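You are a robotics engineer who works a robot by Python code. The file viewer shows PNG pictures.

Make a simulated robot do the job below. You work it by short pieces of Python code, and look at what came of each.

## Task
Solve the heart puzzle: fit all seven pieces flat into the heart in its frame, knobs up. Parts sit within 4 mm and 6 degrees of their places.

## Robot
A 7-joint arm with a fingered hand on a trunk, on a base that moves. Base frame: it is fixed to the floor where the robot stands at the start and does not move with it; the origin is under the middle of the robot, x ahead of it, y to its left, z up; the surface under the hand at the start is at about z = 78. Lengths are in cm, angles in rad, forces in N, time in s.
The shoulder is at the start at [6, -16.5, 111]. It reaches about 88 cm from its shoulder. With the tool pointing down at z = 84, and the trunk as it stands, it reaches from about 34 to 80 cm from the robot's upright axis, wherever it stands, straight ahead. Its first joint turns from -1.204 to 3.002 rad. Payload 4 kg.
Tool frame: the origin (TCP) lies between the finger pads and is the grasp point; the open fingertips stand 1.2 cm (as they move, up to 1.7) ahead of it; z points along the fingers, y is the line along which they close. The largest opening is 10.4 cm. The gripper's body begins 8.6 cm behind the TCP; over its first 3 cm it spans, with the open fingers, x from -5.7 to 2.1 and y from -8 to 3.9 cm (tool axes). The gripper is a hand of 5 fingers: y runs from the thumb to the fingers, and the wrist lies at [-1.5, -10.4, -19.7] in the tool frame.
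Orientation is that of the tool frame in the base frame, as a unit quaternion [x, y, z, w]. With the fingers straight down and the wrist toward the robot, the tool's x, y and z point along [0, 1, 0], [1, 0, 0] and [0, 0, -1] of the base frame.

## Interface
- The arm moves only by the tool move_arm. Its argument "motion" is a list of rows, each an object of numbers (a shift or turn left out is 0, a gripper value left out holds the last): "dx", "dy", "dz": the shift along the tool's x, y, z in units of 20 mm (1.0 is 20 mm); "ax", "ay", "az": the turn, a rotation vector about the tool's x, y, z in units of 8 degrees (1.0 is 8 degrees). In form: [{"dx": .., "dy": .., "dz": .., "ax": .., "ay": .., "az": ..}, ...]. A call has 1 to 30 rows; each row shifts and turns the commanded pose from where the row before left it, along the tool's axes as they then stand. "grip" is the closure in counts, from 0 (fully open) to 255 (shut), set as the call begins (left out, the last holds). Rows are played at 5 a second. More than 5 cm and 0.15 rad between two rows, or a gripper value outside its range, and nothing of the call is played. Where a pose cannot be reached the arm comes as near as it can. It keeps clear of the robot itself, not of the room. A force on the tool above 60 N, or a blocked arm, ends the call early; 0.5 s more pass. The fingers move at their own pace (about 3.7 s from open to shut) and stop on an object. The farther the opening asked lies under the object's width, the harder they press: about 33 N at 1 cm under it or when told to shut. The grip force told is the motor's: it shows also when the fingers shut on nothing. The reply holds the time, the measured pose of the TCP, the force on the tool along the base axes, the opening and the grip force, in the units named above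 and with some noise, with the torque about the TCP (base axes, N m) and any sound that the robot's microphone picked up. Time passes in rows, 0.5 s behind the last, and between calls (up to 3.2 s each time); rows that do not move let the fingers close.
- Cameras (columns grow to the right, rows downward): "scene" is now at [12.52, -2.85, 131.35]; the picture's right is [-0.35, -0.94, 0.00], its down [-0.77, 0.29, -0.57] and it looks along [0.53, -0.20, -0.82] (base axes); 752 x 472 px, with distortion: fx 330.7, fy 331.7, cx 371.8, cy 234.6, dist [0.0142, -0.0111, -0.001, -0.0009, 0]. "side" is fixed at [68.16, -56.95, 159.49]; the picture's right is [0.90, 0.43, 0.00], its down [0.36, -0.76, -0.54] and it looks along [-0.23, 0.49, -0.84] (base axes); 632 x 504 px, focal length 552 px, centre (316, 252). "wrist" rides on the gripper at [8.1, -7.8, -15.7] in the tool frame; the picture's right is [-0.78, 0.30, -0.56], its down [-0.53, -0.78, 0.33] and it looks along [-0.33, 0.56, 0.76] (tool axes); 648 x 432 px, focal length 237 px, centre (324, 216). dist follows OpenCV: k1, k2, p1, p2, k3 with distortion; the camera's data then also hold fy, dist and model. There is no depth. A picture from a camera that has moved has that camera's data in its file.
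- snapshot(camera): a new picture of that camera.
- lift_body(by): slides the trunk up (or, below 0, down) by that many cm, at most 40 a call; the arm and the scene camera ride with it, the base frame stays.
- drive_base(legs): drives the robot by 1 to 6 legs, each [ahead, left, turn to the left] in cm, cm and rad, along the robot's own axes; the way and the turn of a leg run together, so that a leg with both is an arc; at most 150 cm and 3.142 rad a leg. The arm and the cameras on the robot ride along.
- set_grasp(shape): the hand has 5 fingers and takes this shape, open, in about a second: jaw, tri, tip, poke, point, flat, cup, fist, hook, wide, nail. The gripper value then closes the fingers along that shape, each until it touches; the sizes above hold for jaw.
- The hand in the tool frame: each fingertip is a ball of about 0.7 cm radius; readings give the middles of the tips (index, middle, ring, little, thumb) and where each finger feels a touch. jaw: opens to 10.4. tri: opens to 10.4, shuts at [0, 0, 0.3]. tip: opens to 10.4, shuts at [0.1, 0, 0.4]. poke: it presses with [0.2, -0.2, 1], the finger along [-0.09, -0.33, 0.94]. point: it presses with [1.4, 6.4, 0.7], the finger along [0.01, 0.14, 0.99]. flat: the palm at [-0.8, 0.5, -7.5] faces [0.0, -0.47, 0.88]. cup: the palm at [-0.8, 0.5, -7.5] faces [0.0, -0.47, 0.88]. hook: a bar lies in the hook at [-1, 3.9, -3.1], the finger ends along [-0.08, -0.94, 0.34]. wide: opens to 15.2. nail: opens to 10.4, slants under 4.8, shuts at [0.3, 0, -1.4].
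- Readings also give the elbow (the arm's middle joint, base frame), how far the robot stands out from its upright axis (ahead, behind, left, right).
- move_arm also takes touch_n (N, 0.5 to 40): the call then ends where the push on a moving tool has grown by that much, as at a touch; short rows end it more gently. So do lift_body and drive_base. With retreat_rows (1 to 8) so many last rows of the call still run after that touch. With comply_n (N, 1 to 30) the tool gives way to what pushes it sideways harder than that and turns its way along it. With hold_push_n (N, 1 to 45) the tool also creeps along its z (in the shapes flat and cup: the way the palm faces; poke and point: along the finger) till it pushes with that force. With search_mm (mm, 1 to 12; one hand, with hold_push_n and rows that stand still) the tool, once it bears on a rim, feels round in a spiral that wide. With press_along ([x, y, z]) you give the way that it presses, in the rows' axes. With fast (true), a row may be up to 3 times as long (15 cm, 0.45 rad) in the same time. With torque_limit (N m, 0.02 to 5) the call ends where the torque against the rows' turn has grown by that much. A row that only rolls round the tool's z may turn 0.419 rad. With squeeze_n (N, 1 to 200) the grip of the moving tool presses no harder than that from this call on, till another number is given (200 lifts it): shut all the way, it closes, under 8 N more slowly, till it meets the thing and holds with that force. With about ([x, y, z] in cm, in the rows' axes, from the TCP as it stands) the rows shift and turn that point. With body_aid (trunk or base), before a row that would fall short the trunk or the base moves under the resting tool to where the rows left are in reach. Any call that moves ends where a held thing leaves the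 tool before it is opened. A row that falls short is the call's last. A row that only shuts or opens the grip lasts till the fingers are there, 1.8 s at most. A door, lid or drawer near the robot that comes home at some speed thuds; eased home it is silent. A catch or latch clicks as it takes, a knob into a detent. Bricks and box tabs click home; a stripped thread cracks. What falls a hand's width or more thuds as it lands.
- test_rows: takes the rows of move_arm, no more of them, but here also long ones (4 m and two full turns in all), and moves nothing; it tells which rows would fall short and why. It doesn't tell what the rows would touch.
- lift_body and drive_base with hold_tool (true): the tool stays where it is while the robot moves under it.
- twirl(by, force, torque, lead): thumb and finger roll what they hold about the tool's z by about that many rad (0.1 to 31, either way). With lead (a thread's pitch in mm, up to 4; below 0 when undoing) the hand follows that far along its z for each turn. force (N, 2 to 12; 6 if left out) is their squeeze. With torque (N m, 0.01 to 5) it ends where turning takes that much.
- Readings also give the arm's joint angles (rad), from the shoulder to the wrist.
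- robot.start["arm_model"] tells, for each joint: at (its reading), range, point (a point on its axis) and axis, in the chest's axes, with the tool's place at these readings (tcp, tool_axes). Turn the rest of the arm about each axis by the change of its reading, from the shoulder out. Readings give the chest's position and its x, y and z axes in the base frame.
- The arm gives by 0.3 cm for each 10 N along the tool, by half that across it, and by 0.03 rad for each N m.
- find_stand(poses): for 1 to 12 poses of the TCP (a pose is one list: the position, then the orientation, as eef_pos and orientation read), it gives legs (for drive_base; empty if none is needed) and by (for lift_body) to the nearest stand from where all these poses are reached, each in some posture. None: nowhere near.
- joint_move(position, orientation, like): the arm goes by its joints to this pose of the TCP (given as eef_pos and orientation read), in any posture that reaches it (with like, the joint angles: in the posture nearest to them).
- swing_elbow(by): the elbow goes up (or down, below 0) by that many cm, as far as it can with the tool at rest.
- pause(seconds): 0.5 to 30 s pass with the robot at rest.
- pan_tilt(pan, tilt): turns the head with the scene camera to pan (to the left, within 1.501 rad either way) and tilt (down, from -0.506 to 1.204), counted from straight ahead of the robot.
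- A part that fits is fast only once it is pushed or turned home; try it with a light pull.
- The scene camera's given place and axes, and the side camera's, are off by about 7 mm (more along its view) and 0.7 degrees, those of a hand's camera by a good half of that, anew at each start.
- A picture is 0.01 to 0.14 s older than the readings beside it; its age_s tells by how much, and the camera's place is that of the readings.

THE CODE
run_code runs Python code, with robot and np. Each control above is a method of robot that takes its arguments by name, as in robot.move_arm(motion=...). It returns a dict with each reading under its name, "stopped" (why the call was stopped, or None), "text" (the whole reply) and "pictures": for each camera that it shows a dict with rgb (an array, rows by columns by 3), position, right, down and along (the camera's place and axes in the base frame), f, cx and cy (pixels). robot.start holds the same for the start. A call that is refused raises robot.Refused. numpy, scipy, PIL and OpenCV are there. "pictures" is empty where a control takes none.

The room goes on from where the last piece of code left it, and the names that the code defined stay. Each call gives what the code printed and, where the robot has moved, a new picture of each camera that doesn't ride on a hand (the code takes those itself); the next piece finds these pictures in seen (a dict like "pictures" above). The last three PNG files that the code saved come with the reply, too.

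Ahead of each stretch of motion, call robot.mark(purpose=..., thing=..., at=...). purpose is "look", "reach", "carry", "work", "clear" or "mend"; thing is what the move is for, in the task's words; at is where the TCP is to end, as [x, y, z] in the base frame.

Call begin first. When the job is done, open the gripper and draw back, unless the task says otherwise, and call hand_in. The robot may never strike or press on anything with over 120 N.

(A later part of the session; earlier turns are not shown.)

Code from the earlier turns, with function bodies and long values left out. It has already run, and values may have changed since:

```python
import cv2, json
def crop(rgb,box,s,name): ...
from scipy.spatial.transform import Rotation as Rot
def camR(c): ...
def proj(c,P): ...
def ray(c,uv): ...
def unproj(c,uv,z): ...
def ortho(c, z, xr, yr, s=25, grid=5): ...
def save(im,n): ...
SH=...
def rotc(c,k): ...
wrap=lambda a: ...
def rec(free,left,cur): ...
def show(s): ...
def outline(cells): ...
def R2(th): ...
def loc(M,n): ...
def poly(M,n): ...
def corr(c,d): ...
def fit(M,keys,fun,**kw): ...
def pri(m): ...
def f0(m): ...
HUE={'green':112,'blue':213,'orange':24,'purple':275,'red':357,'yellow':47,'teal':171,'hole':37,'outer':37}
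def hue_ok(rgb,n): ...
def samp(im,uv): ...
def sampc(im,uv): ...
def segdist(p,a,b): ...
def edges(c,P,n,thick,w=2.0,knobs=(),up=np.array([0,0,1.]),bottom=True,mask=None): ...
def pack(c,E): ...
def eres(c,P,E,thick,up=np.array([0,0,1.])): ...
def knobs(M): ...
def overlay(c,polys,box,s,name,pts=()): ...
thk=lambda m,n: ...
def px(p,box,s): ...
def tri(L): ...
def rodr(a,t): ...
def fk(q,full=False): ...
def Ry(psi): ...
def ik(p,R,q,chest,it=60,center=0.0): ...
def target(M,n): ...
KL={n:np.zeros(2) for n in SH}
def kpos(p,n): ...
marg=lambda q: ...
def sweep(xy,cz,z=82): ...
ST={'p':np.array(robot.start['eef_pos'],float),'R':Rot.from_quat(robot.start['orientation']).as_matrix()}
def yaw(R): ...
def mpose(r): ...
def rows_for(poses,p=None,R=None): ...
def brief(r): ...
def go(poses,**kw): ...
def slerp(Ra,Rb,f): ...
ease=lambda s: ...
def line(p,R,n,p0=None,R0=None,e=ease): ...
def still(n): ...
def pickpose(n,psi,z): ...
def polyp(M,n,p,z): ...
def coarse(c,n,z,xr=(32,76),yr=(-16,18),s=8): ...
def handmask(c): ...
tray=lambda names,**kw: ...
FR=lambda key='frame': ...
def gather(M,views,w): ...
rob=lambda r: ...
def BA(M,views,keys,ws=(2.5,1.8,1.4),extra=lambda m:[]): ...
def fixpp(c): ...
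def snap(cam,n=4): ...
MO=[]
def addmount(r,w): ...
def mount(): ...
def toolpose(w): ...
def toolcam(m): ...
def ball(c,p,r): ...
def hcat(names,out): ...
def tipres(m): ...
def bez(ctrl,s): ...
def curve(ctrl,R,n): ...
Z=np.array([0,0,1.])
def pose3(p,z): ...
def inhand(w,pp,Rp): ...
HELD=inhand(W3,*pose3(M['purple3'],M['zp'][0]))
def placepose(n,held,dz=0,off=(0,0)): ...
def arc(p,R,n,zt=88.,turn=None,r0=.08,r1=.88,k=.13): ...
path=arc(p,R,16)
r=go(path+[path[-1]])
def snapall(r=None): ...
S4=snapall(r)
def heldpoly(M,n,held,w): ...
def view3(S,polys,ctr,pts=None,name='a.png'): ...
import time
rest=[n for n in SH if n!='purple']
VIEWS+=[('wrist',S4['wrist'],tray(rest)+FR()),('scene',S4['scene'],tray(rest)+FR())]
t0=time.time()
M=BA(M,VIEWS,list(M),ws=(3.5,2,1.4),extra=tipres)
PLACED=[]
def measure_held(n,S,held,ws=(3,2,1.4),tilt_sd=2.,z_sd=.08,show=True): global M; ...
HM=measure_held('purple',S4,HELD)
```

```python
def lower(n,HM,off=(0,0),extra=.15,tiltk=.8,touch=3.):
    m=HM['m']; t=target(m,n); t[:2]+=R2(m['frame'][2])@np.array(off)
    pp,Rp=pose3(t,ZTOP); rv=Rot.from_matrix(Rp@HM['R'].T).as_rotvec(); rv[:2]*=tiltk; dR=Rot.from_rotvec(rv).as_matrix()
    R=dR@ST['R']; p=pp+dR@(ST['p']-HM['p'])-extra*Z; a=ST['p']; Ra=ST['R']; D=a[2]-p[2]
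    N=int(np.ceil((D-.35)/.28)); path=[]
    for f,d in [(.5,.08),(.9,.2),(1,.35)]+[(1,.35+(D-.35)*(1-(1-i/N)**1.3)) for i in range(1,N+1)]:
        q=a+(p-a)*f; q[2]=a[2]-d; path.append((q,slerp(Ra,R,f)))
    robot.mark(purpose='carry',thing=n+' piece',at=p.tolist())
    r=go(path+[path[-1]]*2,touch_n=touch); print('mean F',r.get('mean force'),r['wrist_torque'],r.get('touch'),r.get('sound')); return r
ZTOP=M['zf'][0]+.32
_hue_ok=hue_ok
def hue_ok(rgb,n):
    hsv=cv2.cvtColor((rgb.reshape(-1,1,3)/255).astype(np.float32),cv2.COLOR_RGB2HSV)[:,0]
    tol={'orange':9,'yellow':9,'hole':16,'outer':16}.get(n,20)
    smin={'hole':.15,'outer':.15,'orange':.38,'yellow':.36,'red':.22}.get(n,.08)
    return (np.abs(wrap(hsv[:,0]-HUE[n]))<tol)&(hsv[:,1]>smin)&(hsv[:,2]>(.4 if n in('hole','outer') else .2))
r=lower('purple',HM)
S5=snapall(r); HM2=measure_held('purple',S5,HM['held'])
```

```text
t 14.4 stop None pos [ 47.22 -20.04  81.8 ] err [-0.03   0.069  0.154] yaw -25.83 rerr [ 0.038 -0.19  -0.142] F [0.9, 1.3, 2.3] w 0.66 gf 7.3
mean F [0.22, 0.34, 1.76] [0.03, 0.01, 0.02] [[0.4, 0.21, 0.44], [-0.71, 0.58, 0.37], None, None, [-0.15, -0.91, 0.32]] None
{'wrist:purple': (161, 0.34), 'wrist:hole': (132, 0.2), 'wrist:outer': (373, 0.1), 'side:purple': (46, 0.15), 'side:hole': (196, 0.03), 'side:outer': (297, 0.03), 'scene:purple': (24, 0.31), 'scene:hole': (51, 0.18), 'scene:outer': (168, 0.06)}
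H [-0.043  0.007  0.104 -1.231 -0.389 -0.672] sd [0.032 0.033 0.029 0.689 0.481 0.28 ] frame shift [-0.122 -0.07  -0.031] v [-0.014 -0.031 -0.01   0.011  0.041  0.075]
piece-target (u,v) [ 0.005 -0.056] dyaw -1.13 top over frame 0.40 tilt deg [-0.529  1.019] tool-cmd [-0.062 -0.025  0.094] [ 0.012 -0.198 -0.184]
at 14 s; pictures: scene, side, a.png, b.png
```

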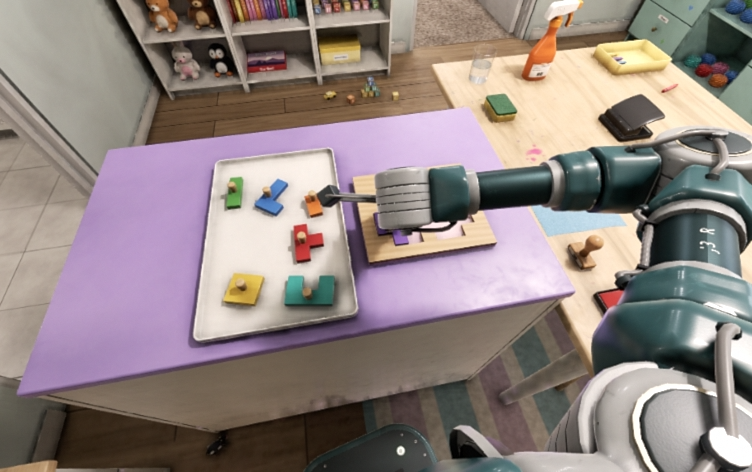

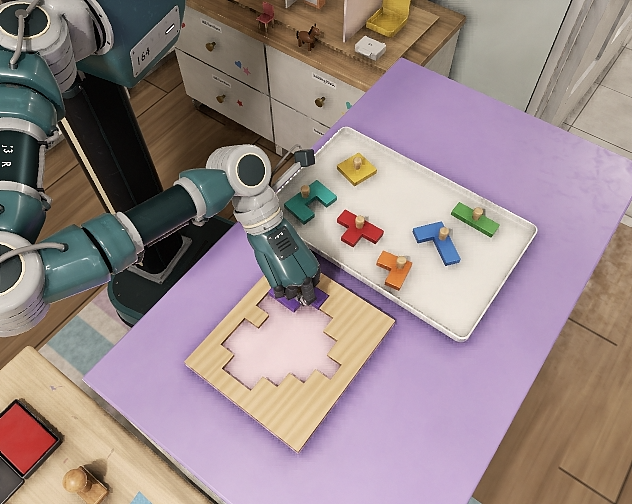

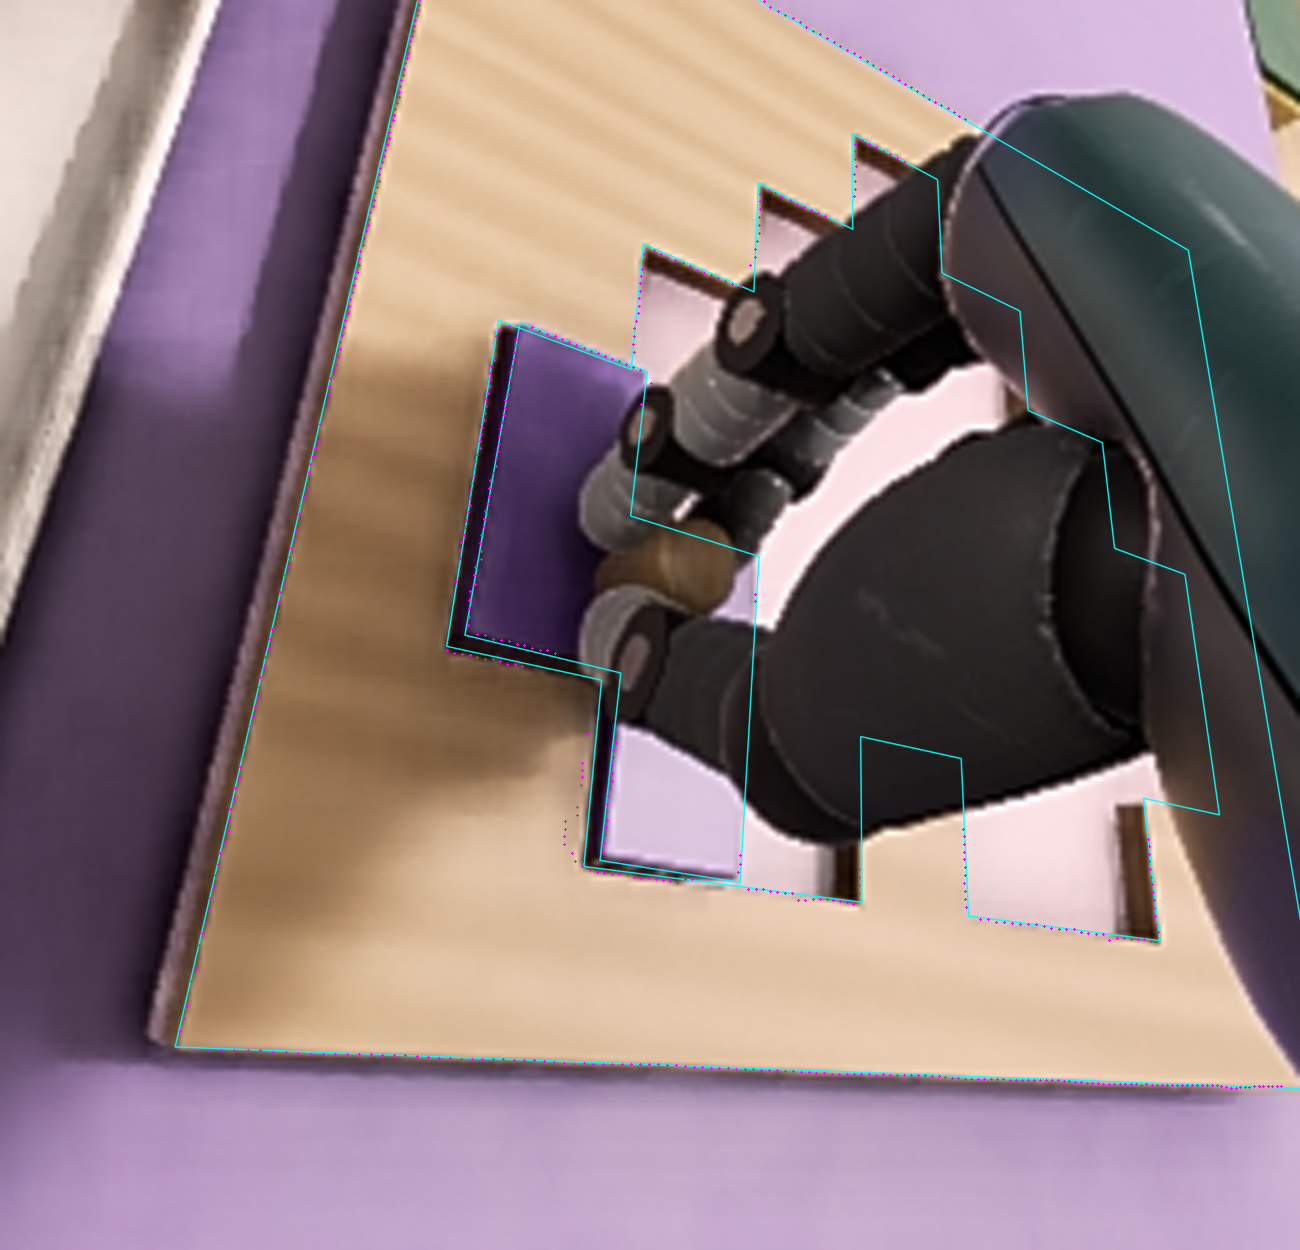

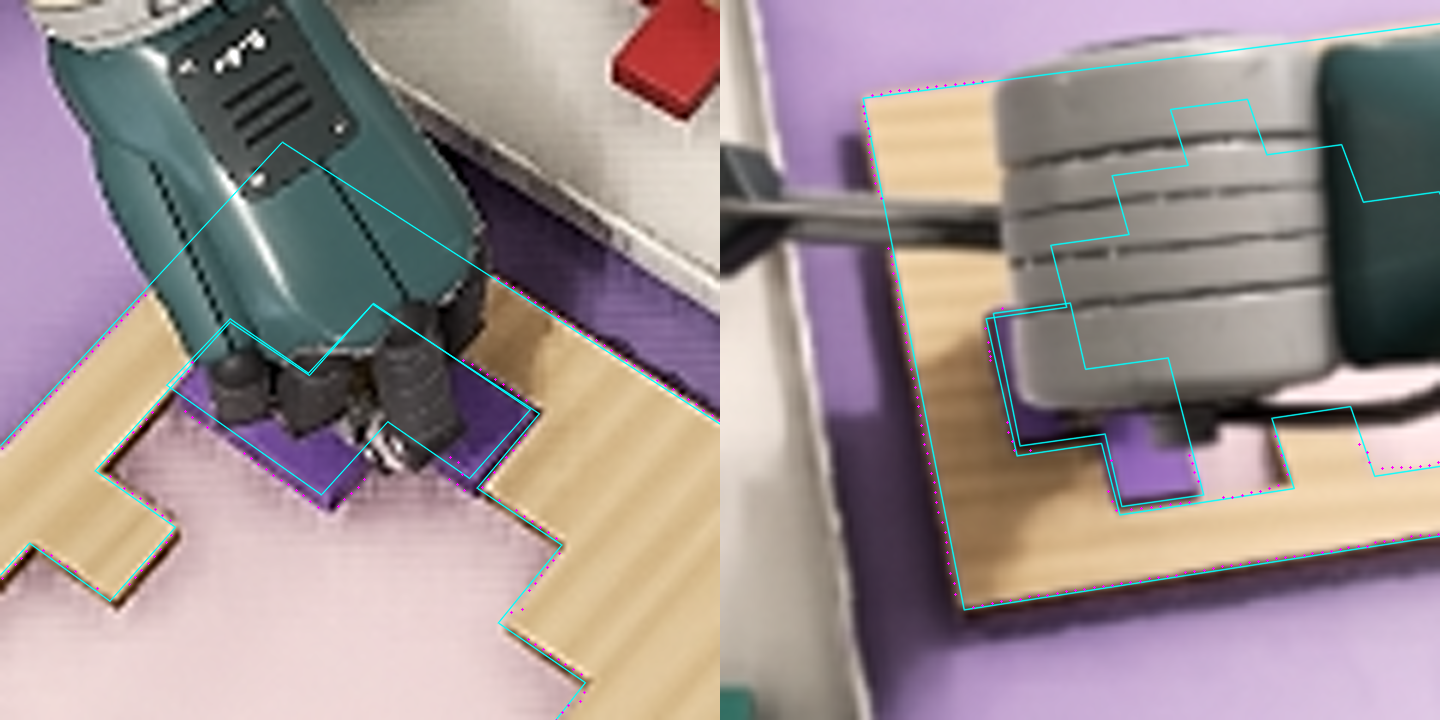

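```python
KT=np.array([-.22,-.2,0]); ZG=81.05
def release(n,grip=180,up=3.2):
    p=ST['p']+up*Z; robot.mark(purpose='clear',thing=n+' piece',at=p.tolist())
    r=go(still(4)+line(p,ST['R'],4),grip=grip); return r
def reach_path(p,R,n,turn=None,bump=2.5):
    a=ST['p']; Ra=ST['R']; turn=wrap(yaw(R)-yaw(Ra)) if turn is None else turn
    Rz=lambda t:Rot.from_euler('z',t,degrees=True).as_matrix(); Rb=Rz(-turn)@R; out=[]
    for i in range(1,n+1):
        h=ease(i/n); out.append((a+(p-a)*h+Z*bump*np.sin(np.pi*i/n)**1.3*(i<n),Rz(turn*h)@slerp(Ra,Rb,h)))
    return out
def reach(n,psi,N=15,**kw):
    p,R=pickpose(n,psi,ZG); path=reach_path(p+3.6*Z,R,N,turn=psi-yaw(ST['R']))
    t=robot.test_rows(motion=rows_for(path+[(p,R)]))['text']
    if not t.startswith('every row is in reach'): print(t); raise RuntimeError('reach')
    robot.mark(purpose='reach',thing=n+' piece',at=p.tolist())
    r=go(path,**kw); print(r['joint angles'],r['elbow']); return r
def survey(S,names,show=True,ws=(2.5,1.4)):
    # tray pieces, placed pieces and frame, with a free pose for the moving cameras
    m=dict(M); m['zq']=np.array([ZTOP])
    for c in S: m['v_'+c]=np.zeros(6)
    objs=tray(names)+[('outer','frame','zf')]+[(q,'P'+q,'zq') for q in PLACED]
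    cam=lambda m,c:corr(S[c],m['c_'+c]+m['v_'+c])
    for w in ws:
        EE=[]; kb=[(np.r_[kpos(m[k],n),m[z]],np.r_[kpos(m[k],n),m[z]+2.1]) for n,k,z in objs if n in SH]
        for c in S:
            cc=cam(m,c); mk=handmask(S[c]) if c=='wrist' else None
            for n,k,z in objs:
                E=pack(cc,edges(cc,polyp(m,n,m[k],m[z][0]),n,thk(m,n),w if c=='wrist' else min(w,1.5),kb,mask=mk,bottom=z!='zq'))
                if E: EE.append((c,n,k,z,E))
        def parts(m):
            C={c:cam(m,c) for c in S}; return [eres(C[c],polyp(m,n,m[k],m[z][0]),E,thk(m,n)) for c,n,k,z,E in EE]
        keys=[k for n,k,z in objs]
        f=lambda m:np.r_[rob(np.concatenate(parts(m))/.3),np.concatenate([(m[k]-M[k])/[.3,.3,3] for k in keys]),np.concatenate([m['v_'+c]/VSD[c] for c in S]),(m['zq']-ZTOP)/.1]
        m=fit(m,keys+['zq']+['v_'+c for c in S],f,max_nfev=12)
    for n,k,z in objs:
        s={c[:2]:(len(r),round(float(np.median(np.abs(r))),2)) for (c,_,k2,_,_),r in zip(EE,parts(m)) if k2==k}
        if z=='zq': t=target(m,n); print(k,'off (u,v)',(m[k][:2]-t[:2])@R2(m['frame'][2]),'%.2f'%wrap(m[k][2]-t[2]),s)
        else: print(k,'moved',m[k]-M[k],s)
    print('zq-zf',m['zq']-M['zf'],{c:m['v_'+c] for c in S})
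    if show:
        PP=[polyp(m,n,m[k],m[z][0]) for n,k,z in objs]
        if 'wrist' in S: overlay(cam(m,'wrist'),PP,(120,100,480,432),3,'a.png')
        overlay(cam(m,'side'),PP,(175,130,515,460),4,'b.png')
    return m
VSD={'wrist':np.array([.1]*3+[.15]*3),'scene':np.array([.05]*3+[.05]*3),'side':np.array([.005]*6)}
release('purple'); PLACED.append('purple'); M['Ppurple']=target(M,'purple')
r=reach('yellow',-26); S6=snapall(r); m=survey(S6,rest)
```

```text
t 17.4 stop None pos [ 47.07 -20.12  84.98] err [-0.18  -0.011  0.134] yaw -25.83 rerr [-0.023 -0.093 -0.143] F [-0.5, -0.2, 0.2] w 3.14 gf 0.2
t 20.9 stop None pos [45.01  8.92 84.74] err [-0.052 -0.046  0.09 ] yaw -25.99 rerr [-0.073 -0.316  0.011] F [0.5, 0.2, 0.3] w 3.14 gf 0.1
[1.484, 0.134, -1.703, 1.918, -2.218, 1.873, -0.942] [39.88, -19.23, 108.12]
green moved [-0.032  0.03  -0.147] {'wr': (63, 0.07), 'si': (87, 0.06), 'sc': (18, 0.1)}
blue moved [ 0.032 -0.003 -0.117] {'wr': (85, 0.07), 'si': (108, 0.08)}
orange moved [ 0.012 -0.028 -0.359] {'wr': (15, 0.08), 'si': (78, 0.1), 'sc': (15, 0.14)}
red moved [0.003 0.007 0.177] {'wr': (25, 0.15), 'si': (94, 0.07), 'sc': (80, 0.09)}
yellow moved [-0.021 -0.028  0.328] {'wr': (174, 0.17), 'si': (78, 0.06), 'sc': (47, 0.09)}
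teal moved [ 0.008 -0.004  0.089] {'wr': (21, 0.1), 'si': (126, 0.07), 'sc': (119, 0.09)}
frame moved [-0.007  0.01   0.08 ] {'si': (354, 0.02), 'sc': (100, 0.07)}
Ppurple off (u,v) [0.015 0.011] -0.40 {'si': (75, 0.13), 'sc': (43, 0.23)}
zq-zf [0.404] {'wrist': array([ 0.12 , -0.09 ,  0.07 ,  0.051, -0.015,  0.112]), 'side': array([ 0.   , -0.001, -0.   , -0.001, -0.   ,  0.   ]), 'scene': array([ 0.001,  0.006, -0.018,  0.002, -0.004,  0.01 ])}
at 21 s; pictures: scene, side, a.png, b.png
```

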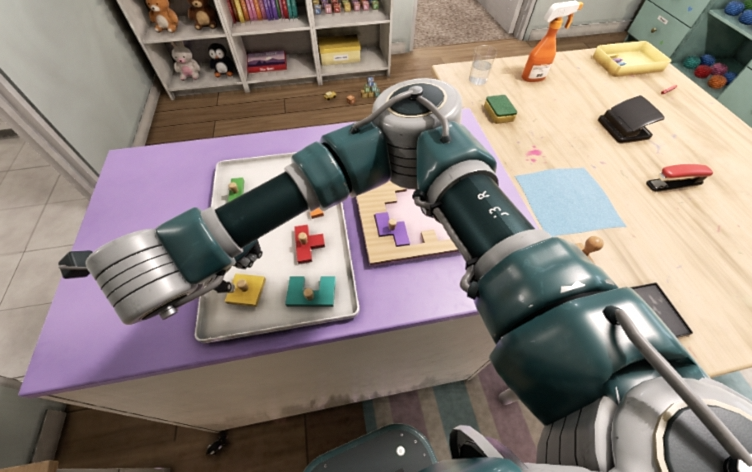

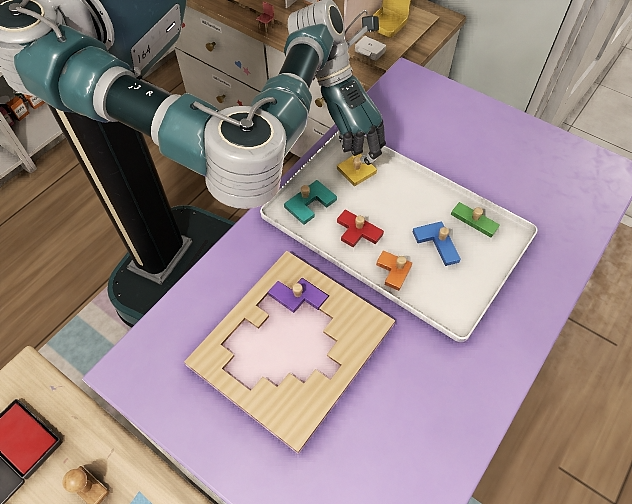

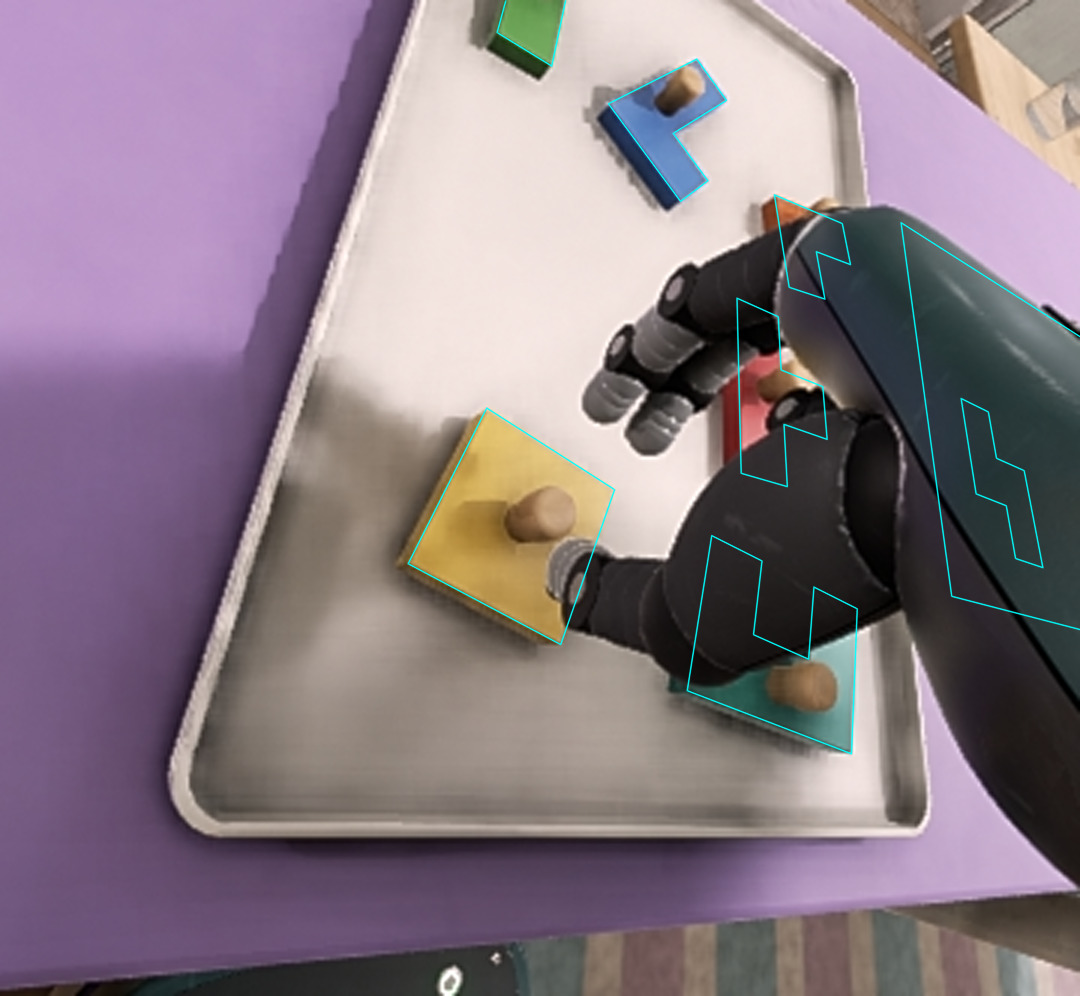

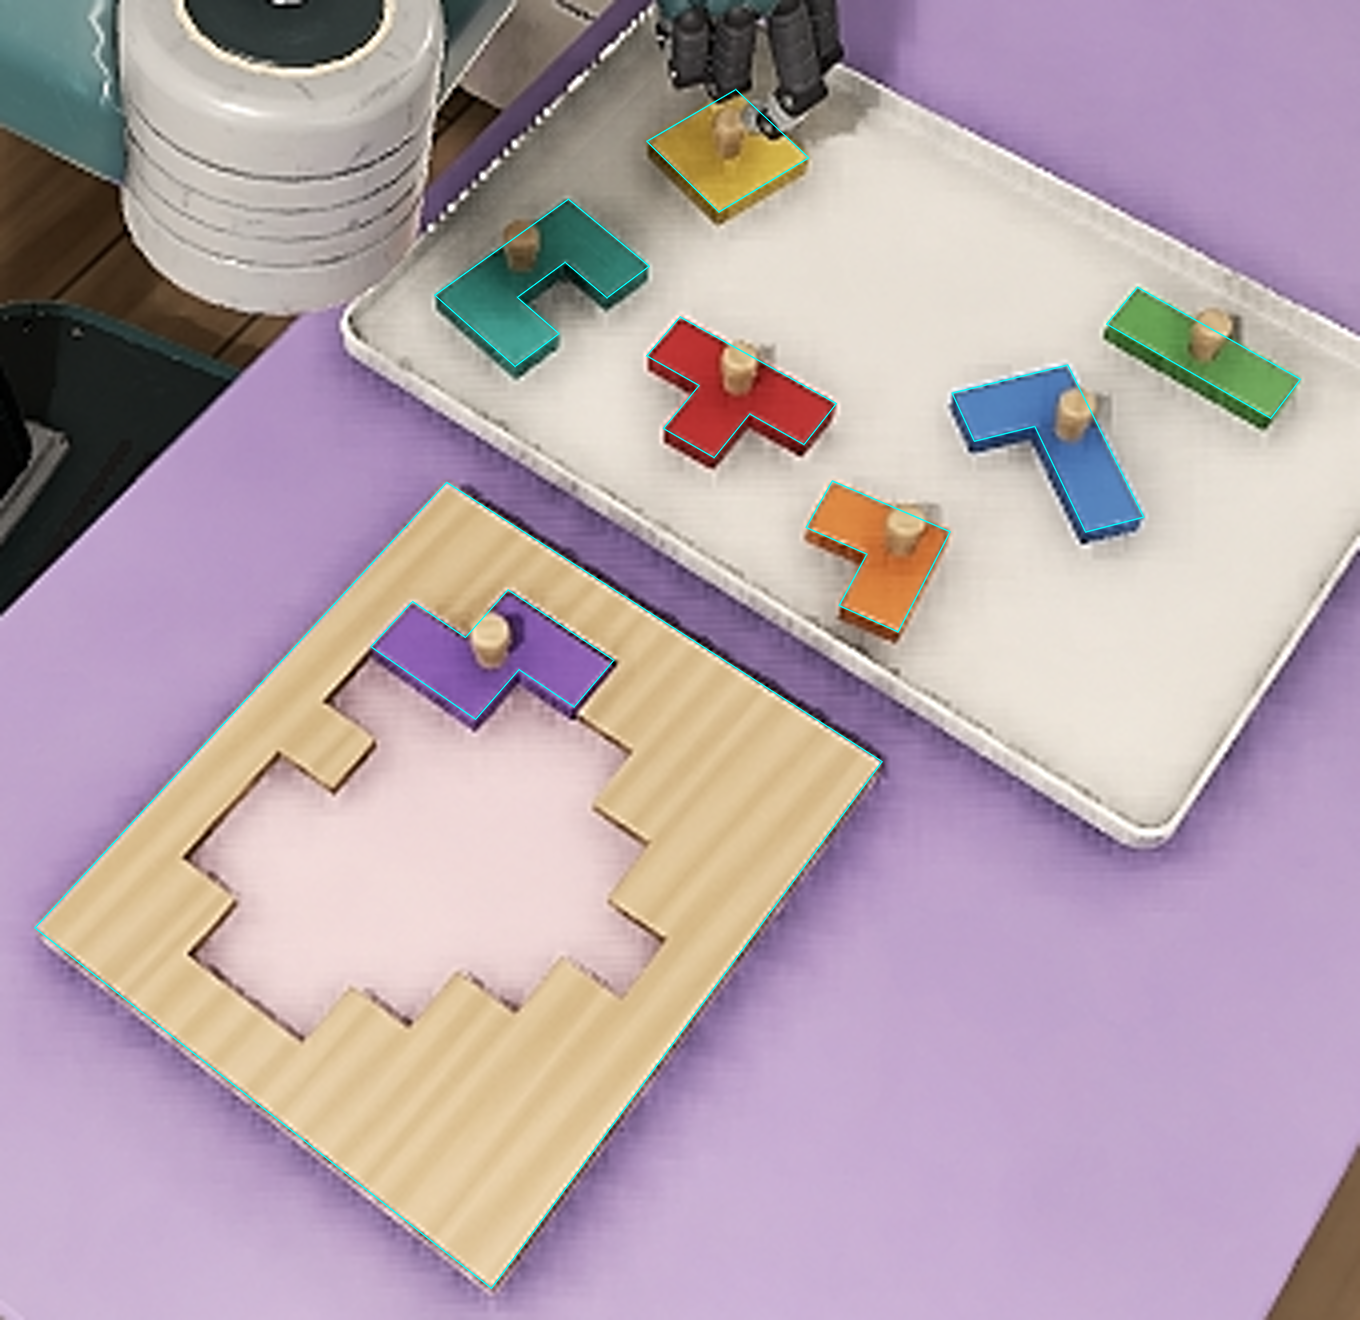

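```python
ZTOP=M['zf'][0]+.39
def adopt(m):
    for k in list(SH)+['frame']+['P'+q for q in PLACED]: M[k]=m[k]
adopt(m)
import inspect
def measure_held(n,S,held,ws=(3,2,1.4),tilt_sd=1.5,z_sd=.08,show=True,bottom=True,ontray=False):
    L=loc(M,n); L=np.c_[L,np.zeros(len(L))]; m=dict(M); m['H']=np.zeros(6)
    for c in S: m['v_'+c]=np.zeros(6)
    def hp(m):
        tp,tR=toolpose(corr(S['wrist'],m['v_wrist']))
        return tp+tR@held[0]+m['H'][:3],Rot.from_rotvec(np.radians(m['H'][3:])).as_matrix()@tR@held[1]
    cam=lambda m,c:corr(S[c],m['c_'+c]+m['v_'+c]); mk=handmask(S['wrist']); others=[q for q in SH if q!=n and q not in PLACED]
    for w in ws:
        p,R=hp(m); k0=p+R@np.r_[KL[n],0]; kb=[(k0,k0+2.1*R[:,2])]
        kb2=kb+[(np.r_[kpos(M['P'+q],q),ZTOP],np.r_[kpos(M['P'+q],q),ZTOP+2.1]) for q in PLACED]+[(np.r_[kpos(M[q],q),M['zp']],np.r_[kpos(M[q],q),M['zp']+2.1]) for q in others]; EE=[]
        for c in S:
            cc=cam(m,c); mm=mk if c=='wrist' else np.zeros(S[c]['rgb'].shape[:2],bool); ww=w if c=='wrist' else min(w,1.6)
            E=pack(cc,edges(cc,L@R.T+p,n,M['t'][0],ww,kb2,up=R[:,2],mask=mm,bottom=bottom))
            if E: EE.append((c,n,E))
            occ=np.zeros(mm.shape,np.uint8)
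            for P,dd in [(L@R.T+p,1.)]+[(polyp(M,q,M['P'+q],ZTOP),.4) for q in PLACED]:
                for f in(0,.5,1): cv2.fillPoly(occ,[(proj(cc,P-f*dd*Z)*16).astype(np.int32)],1,8,4)
            mm=mm|(cv2.dilate(occ,np.ones((3,3),np.uint8))>0)
            for q in['hole','outer']+(others if ontray else []):
                E=pack(cc,edges(cc,poly(m,q),q,thk(m,q),ww,kb2,mask=mm,bottom=q in SH))
                if E: EE.append((c,q,E))
        def parts(m):
            p,R=hp(m); C={c:cam(m,c) for c in S}
            return [eres(C[c],L@R.T+p,E,M['t'][0],R[:,2]) if q==n else eres(C[c],poly(m,q),E,thk(m,q)) for c,q,E in EE]
        f=lambda m:np.r_[rob(np.concatenate(parts(m))/.3),m['H']/[.3,.3,z_sd,tilt_sd,tilt_sd,5],np.concatenate([m['v_'+c]/VSD[c] for c in S])]
        m=fit(m,['H','frame']+['v_'+c for c in S],f,max_nfev=20)
    print({c[:2]+':'+q:(len(r),round(float(np.median(np.abs(r))),2)) for (c,q,E),r in zip(EE,parts(m)) if q not in others})
    print('H',m['H'],'sd',fit.sd['H'],'frame shift',m['frame']-M['frame'],'v',m['v_wrist'])
    p,R=hp(m); t=target(m,n); th=np.degrees(np.arctan2(R[1,0],R[0,0]))+90; tp,tR=toolpose(corr(S['wrist'],m['v_wrist']))
    print('piece-target (u,v)',(p[:2]-t[:2])@R2(m['frame'][2]),'dyaw %.2f'%wrap(th-t[2]),'top over frame %.2f'%(p[2]-M['zf'][0]),'tilt deg',np.degrees(R[:2,2]),'tool-cmd',tp-ST['p'],np.degrees(Rot.from_matrix(tR@ST['R'].T).as_rotvec()),'knob in tool',tR.T@(p+R@np.r_[KL[n],0]-tp))
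    if show:
        Sv={c:corr(S[c],m['v_'+c]) for c in S}
        view3(Sv,[L@R.T+p,poly(m,'outer')]+([] if PLACED else [poly(m,'hole')]),ST['p'],{c:[E['uv'] for c2,q,E in EE if c2==c] for c in S})
    return dict(p=p,R=R,m=m,tp=tp,tR=tR,held=(tR.T@(p-tp),tR.T@R))
def grasp(n,psi,S,m):
    tp,tR=toolpose(corr(S['wrist'],m['v_wrist'])); e=tp-ST['p']; print('tool-cmd by vision',e)
    p,R=pickpose(n,psi,ZG); p=p-np.clip(e,-.25,.25)
    robot.mark(purpose='reach',thing=n+' piece',at=p.tolist())
    r=go(line(p,R,5))
    if r['stopped'] or abs(r['ft_force'][2])>4: print(r['text']); raise RuntimeError('contact')
    r=go(still(1),grip=255,squeeze_n=10); print(r['fingertips'],r.get('touch'),r.get('mean force'))
    S2=snapall(r); pp,Rp=pose3(M[n],M['zp'][0])
    return measure_held(n,S2,(R.T@(pp-p-e),R.T@Rp),ontray=True,tilt_sd=1.)
HG=grasp('yellow',-26,S6,m)
```

```text
tool-cmd by vision [ 0.028 -0.012  0.07 ]
t 22.3 stop None pos [44.97  8.98 80.99] err [-0.043  0.03   0.01 ] yaw -25.99 rerr [-0.073 -0.316  0.011] F [0.4, -0.3, 0.2] w 3.14 gf 0.1
t 24.2 stop None pos [44.97  8.97 80.99] err [-0.043  0.02   0.01 ] yaw -25.99 rerr [-0.073 -0.316  0.011] F [-0.5, -0.4, -0.5] w 0.72 gf 7.1
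[[0.87, 0.76, 0.38], [-0.88, 1.03, 0.49], [-2.47, -0.75, -6.1], [-3.62, -0.75, -6.74], [0.12, -1.38, 0.25]] [[0.39, 0.45, 0.43], [-0.65, 0.61, 0.33], None, None, [-0.15, -0.82, 0.36]] [-0.1, 0.08, 0.29]
{'wr:yellow': (102, 0.09), 'wr:hole': (5, 0.21), 'wr:outer': (71, 0.1), 'si:yellow': (63, 0.14), 'si:hole': (198, 0.03), 'si:outer': (354, 0.03), 'sc:yellow': (46, 0.13), 'sc:hole': (49, 0.1), 'sc:outer': (92, 0.07)}
H [ 0.051 -0.059  0.003  0.162 -0.245 -4.682] sd [0.013 0.018 0.039 0.605 0.585 0.309] frame shift [ 0.001 -0.006 -0.027] v [ 0.18  -0.032  0.103  0.006  0.263  0.118]
piece-target (u,v) [-30.838 -12.043] dyaw -20.75 top over frame -0.19 tilt deg [-0.435 -0.274] tool-cmd [ 0.011 -0.067  0.08 ] [ 0.137 -0.174  0.137] knob in tool [-0.251 -0.129  1.572]
at 24 s; pictures: scene, side, a.png, b.png
```

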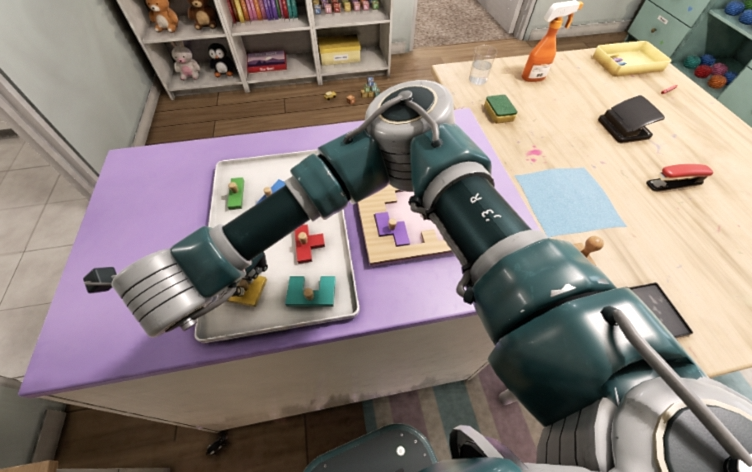

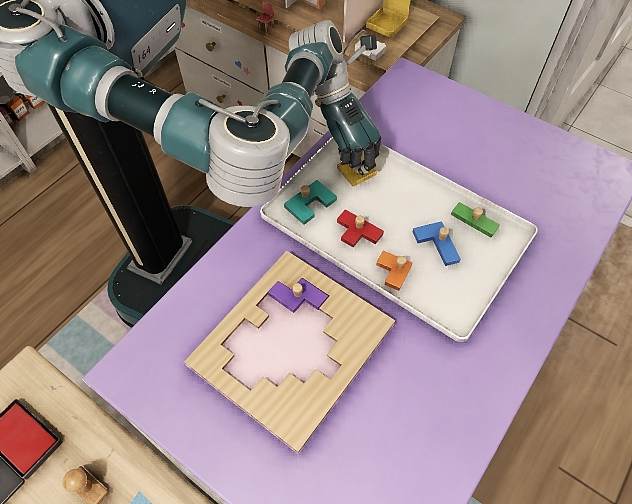

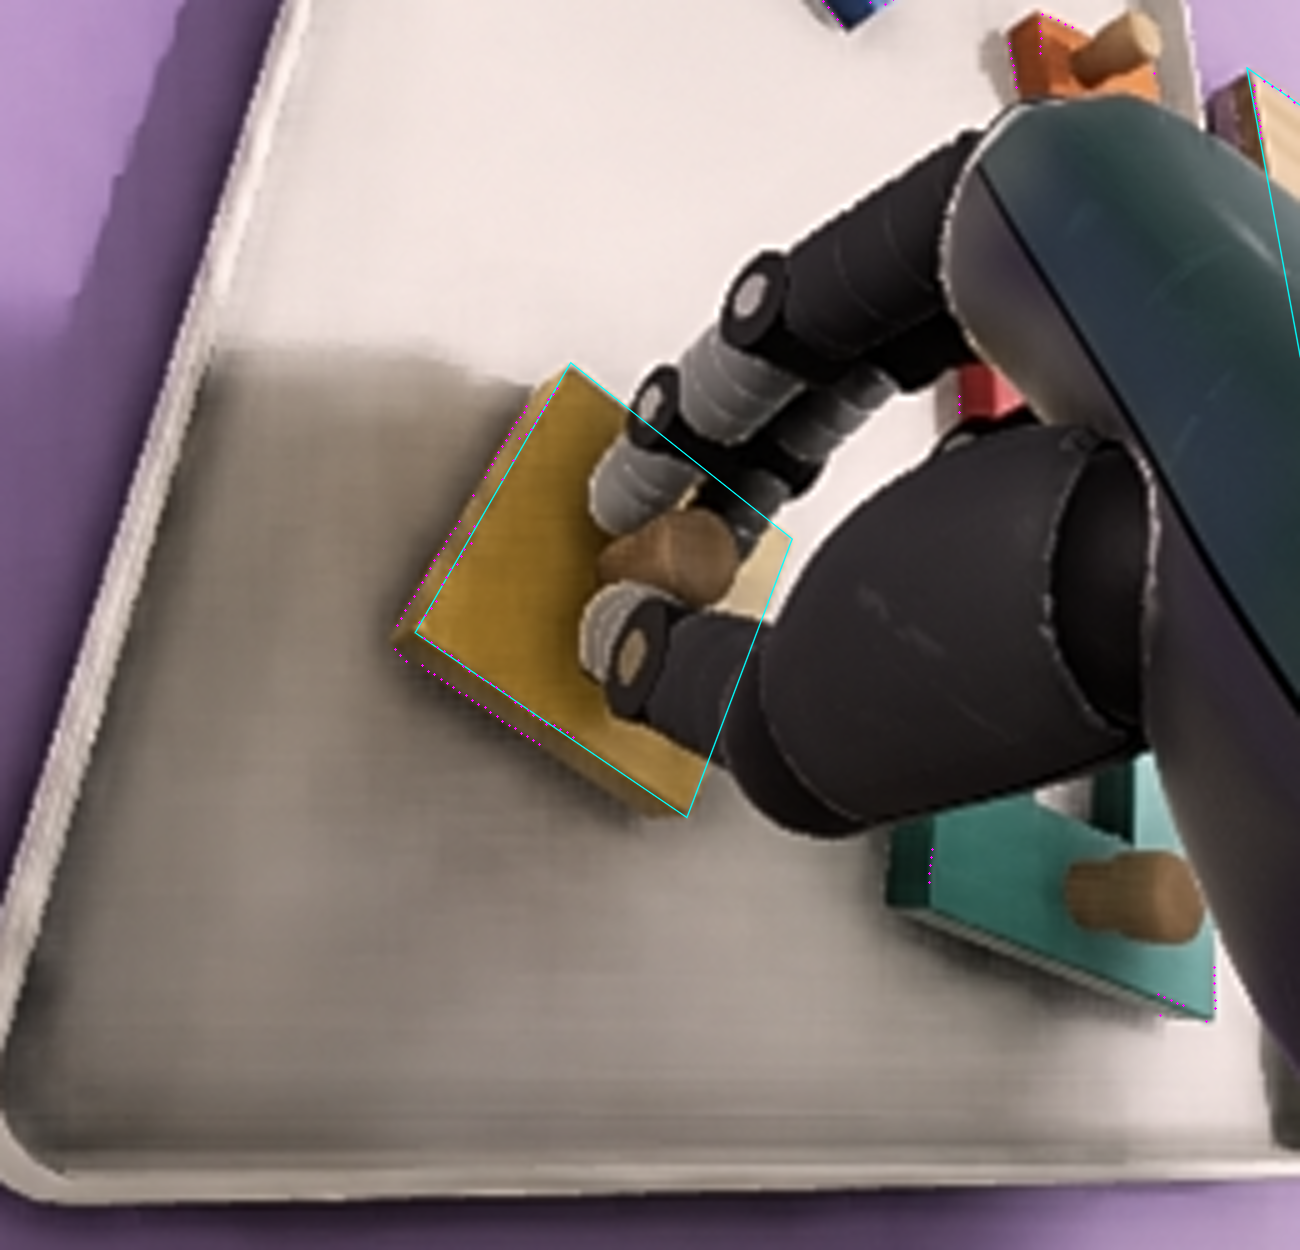

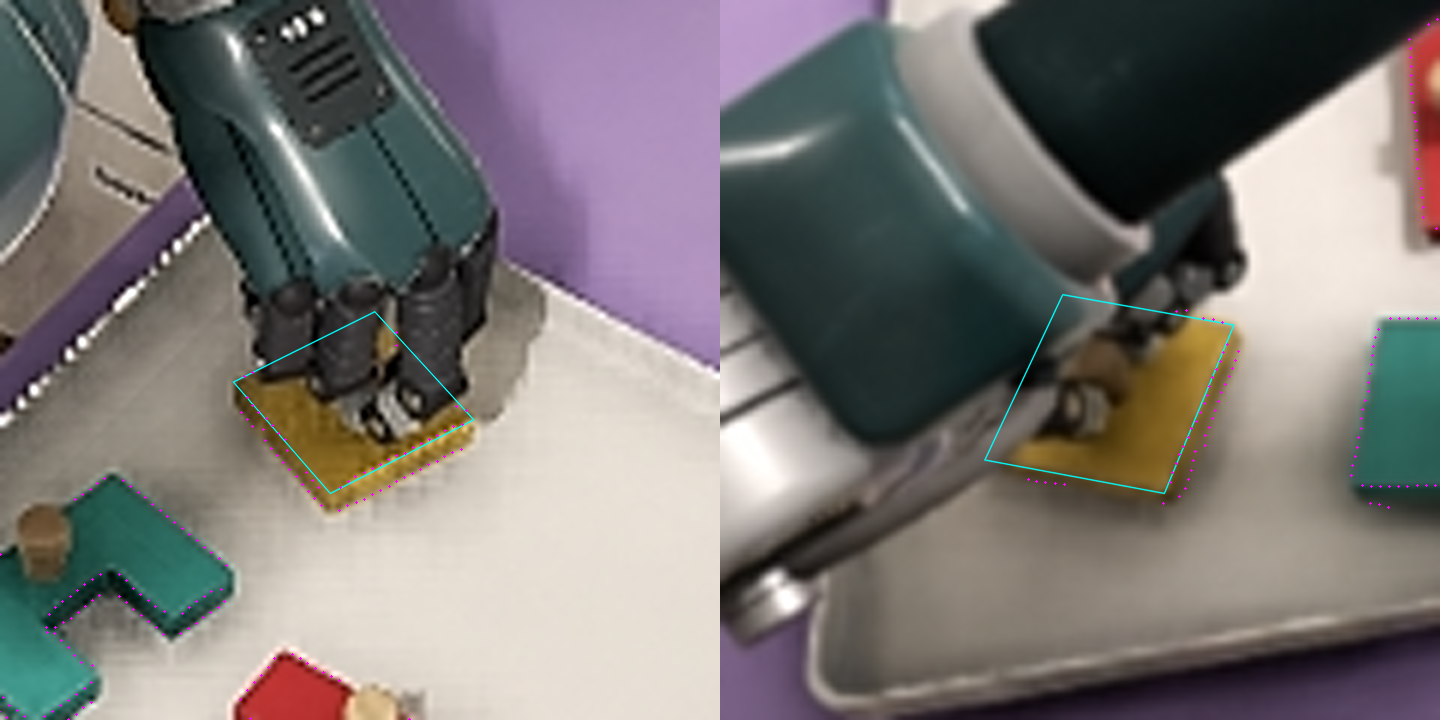

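```python
def carry(n,HG,N=17,turn=None,dz=1.7,off=(0,0)):
    t=target(M,n); t[:2]+=R2(M['frame'][2])@np.array(off); th=np.degrees(np.arctan2(HG['R'][1,0],HG['R'][0,0]))+90; d=wrap(t[2]-th)
    if turn is not None: d=turn+wrap(d-turn)
    dR=Rot.from_euler('z',d,degrees=True).as_matrix(); R=dR@ST['R']; p=np.r_[t[:2],ZTOP]+dR@(HG['tp']-HG['p'])
    path=arc(p+dz*Z,R,N,turn=d)
    tx=robot.test_rows(motion=rows_for(path))['text']
    if not tx.startswith('every row is in reach'): print(tx); raise RuntimeError('reach')
    robot.mark(purpose='carry',thing=n+' piece',at=p.tolist())
    r=go(path+([path[-1]] if N<30 else [])); print(r.get('touch'),r['joint angles'],r['elbow'],r.get('sound'))
    S=snapall(r); carry.S=S; return measure_held(n,S,HG['held'])
HM=carry('yellow',HG)
```

```text
t 28.1 stop None pos [ 50.62 -23.62  83.54] err [-0.062  0.03   0.2  ] yaw -5.11 rerr [0.169 0.154 0.113] F [-0.3, -0.4, 0.3] w 0.81 gf 10.3
[[0.53, 0.45, 0.42], [-0.58, 0.63, 0.43], None, None, [-0.08, -0.81, 0.29]] [1.649, 1.204, -1.929, 2.126, -2.339, 1.04, -1.864] [20.05, -47.33, 111.66] None
{'wr:yellow': (174, 0.13), 'wr:hole': (337, 0.1), 'wr:outer': (393, 0.1), 'si:yellow': (23, 0.19), 'si:hole': (189, 0.03), 'si:outer': (283, 0.02), 'sc:yellow': (47, 0.08), 'sc:hole': (90, 0.05), 'sc:outer': (180, 0.07)}
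H [-0.021  0.026 -0.019  1.348  3.051  1.6  ] sd [0.014 0.016 0.036 0.41  0.403 0.252] frame shift [ 0.005 -0.007 -0.041] v [ 0.204 -0.184 -0.055  0.112  0.228  0.05 ]
piece-target (u,v) [-0.138 -0.035] dyaw 1.71 top over frame 2.20 tilt deg [ 3.181 -1.843] tool-cmd [0.032 0.105 0.125] [0.321 0.293 0.258] knob in tool [-0.227 -0.152  1.591]
at 28 s; pictures: scene, side, a.png, b.png
```

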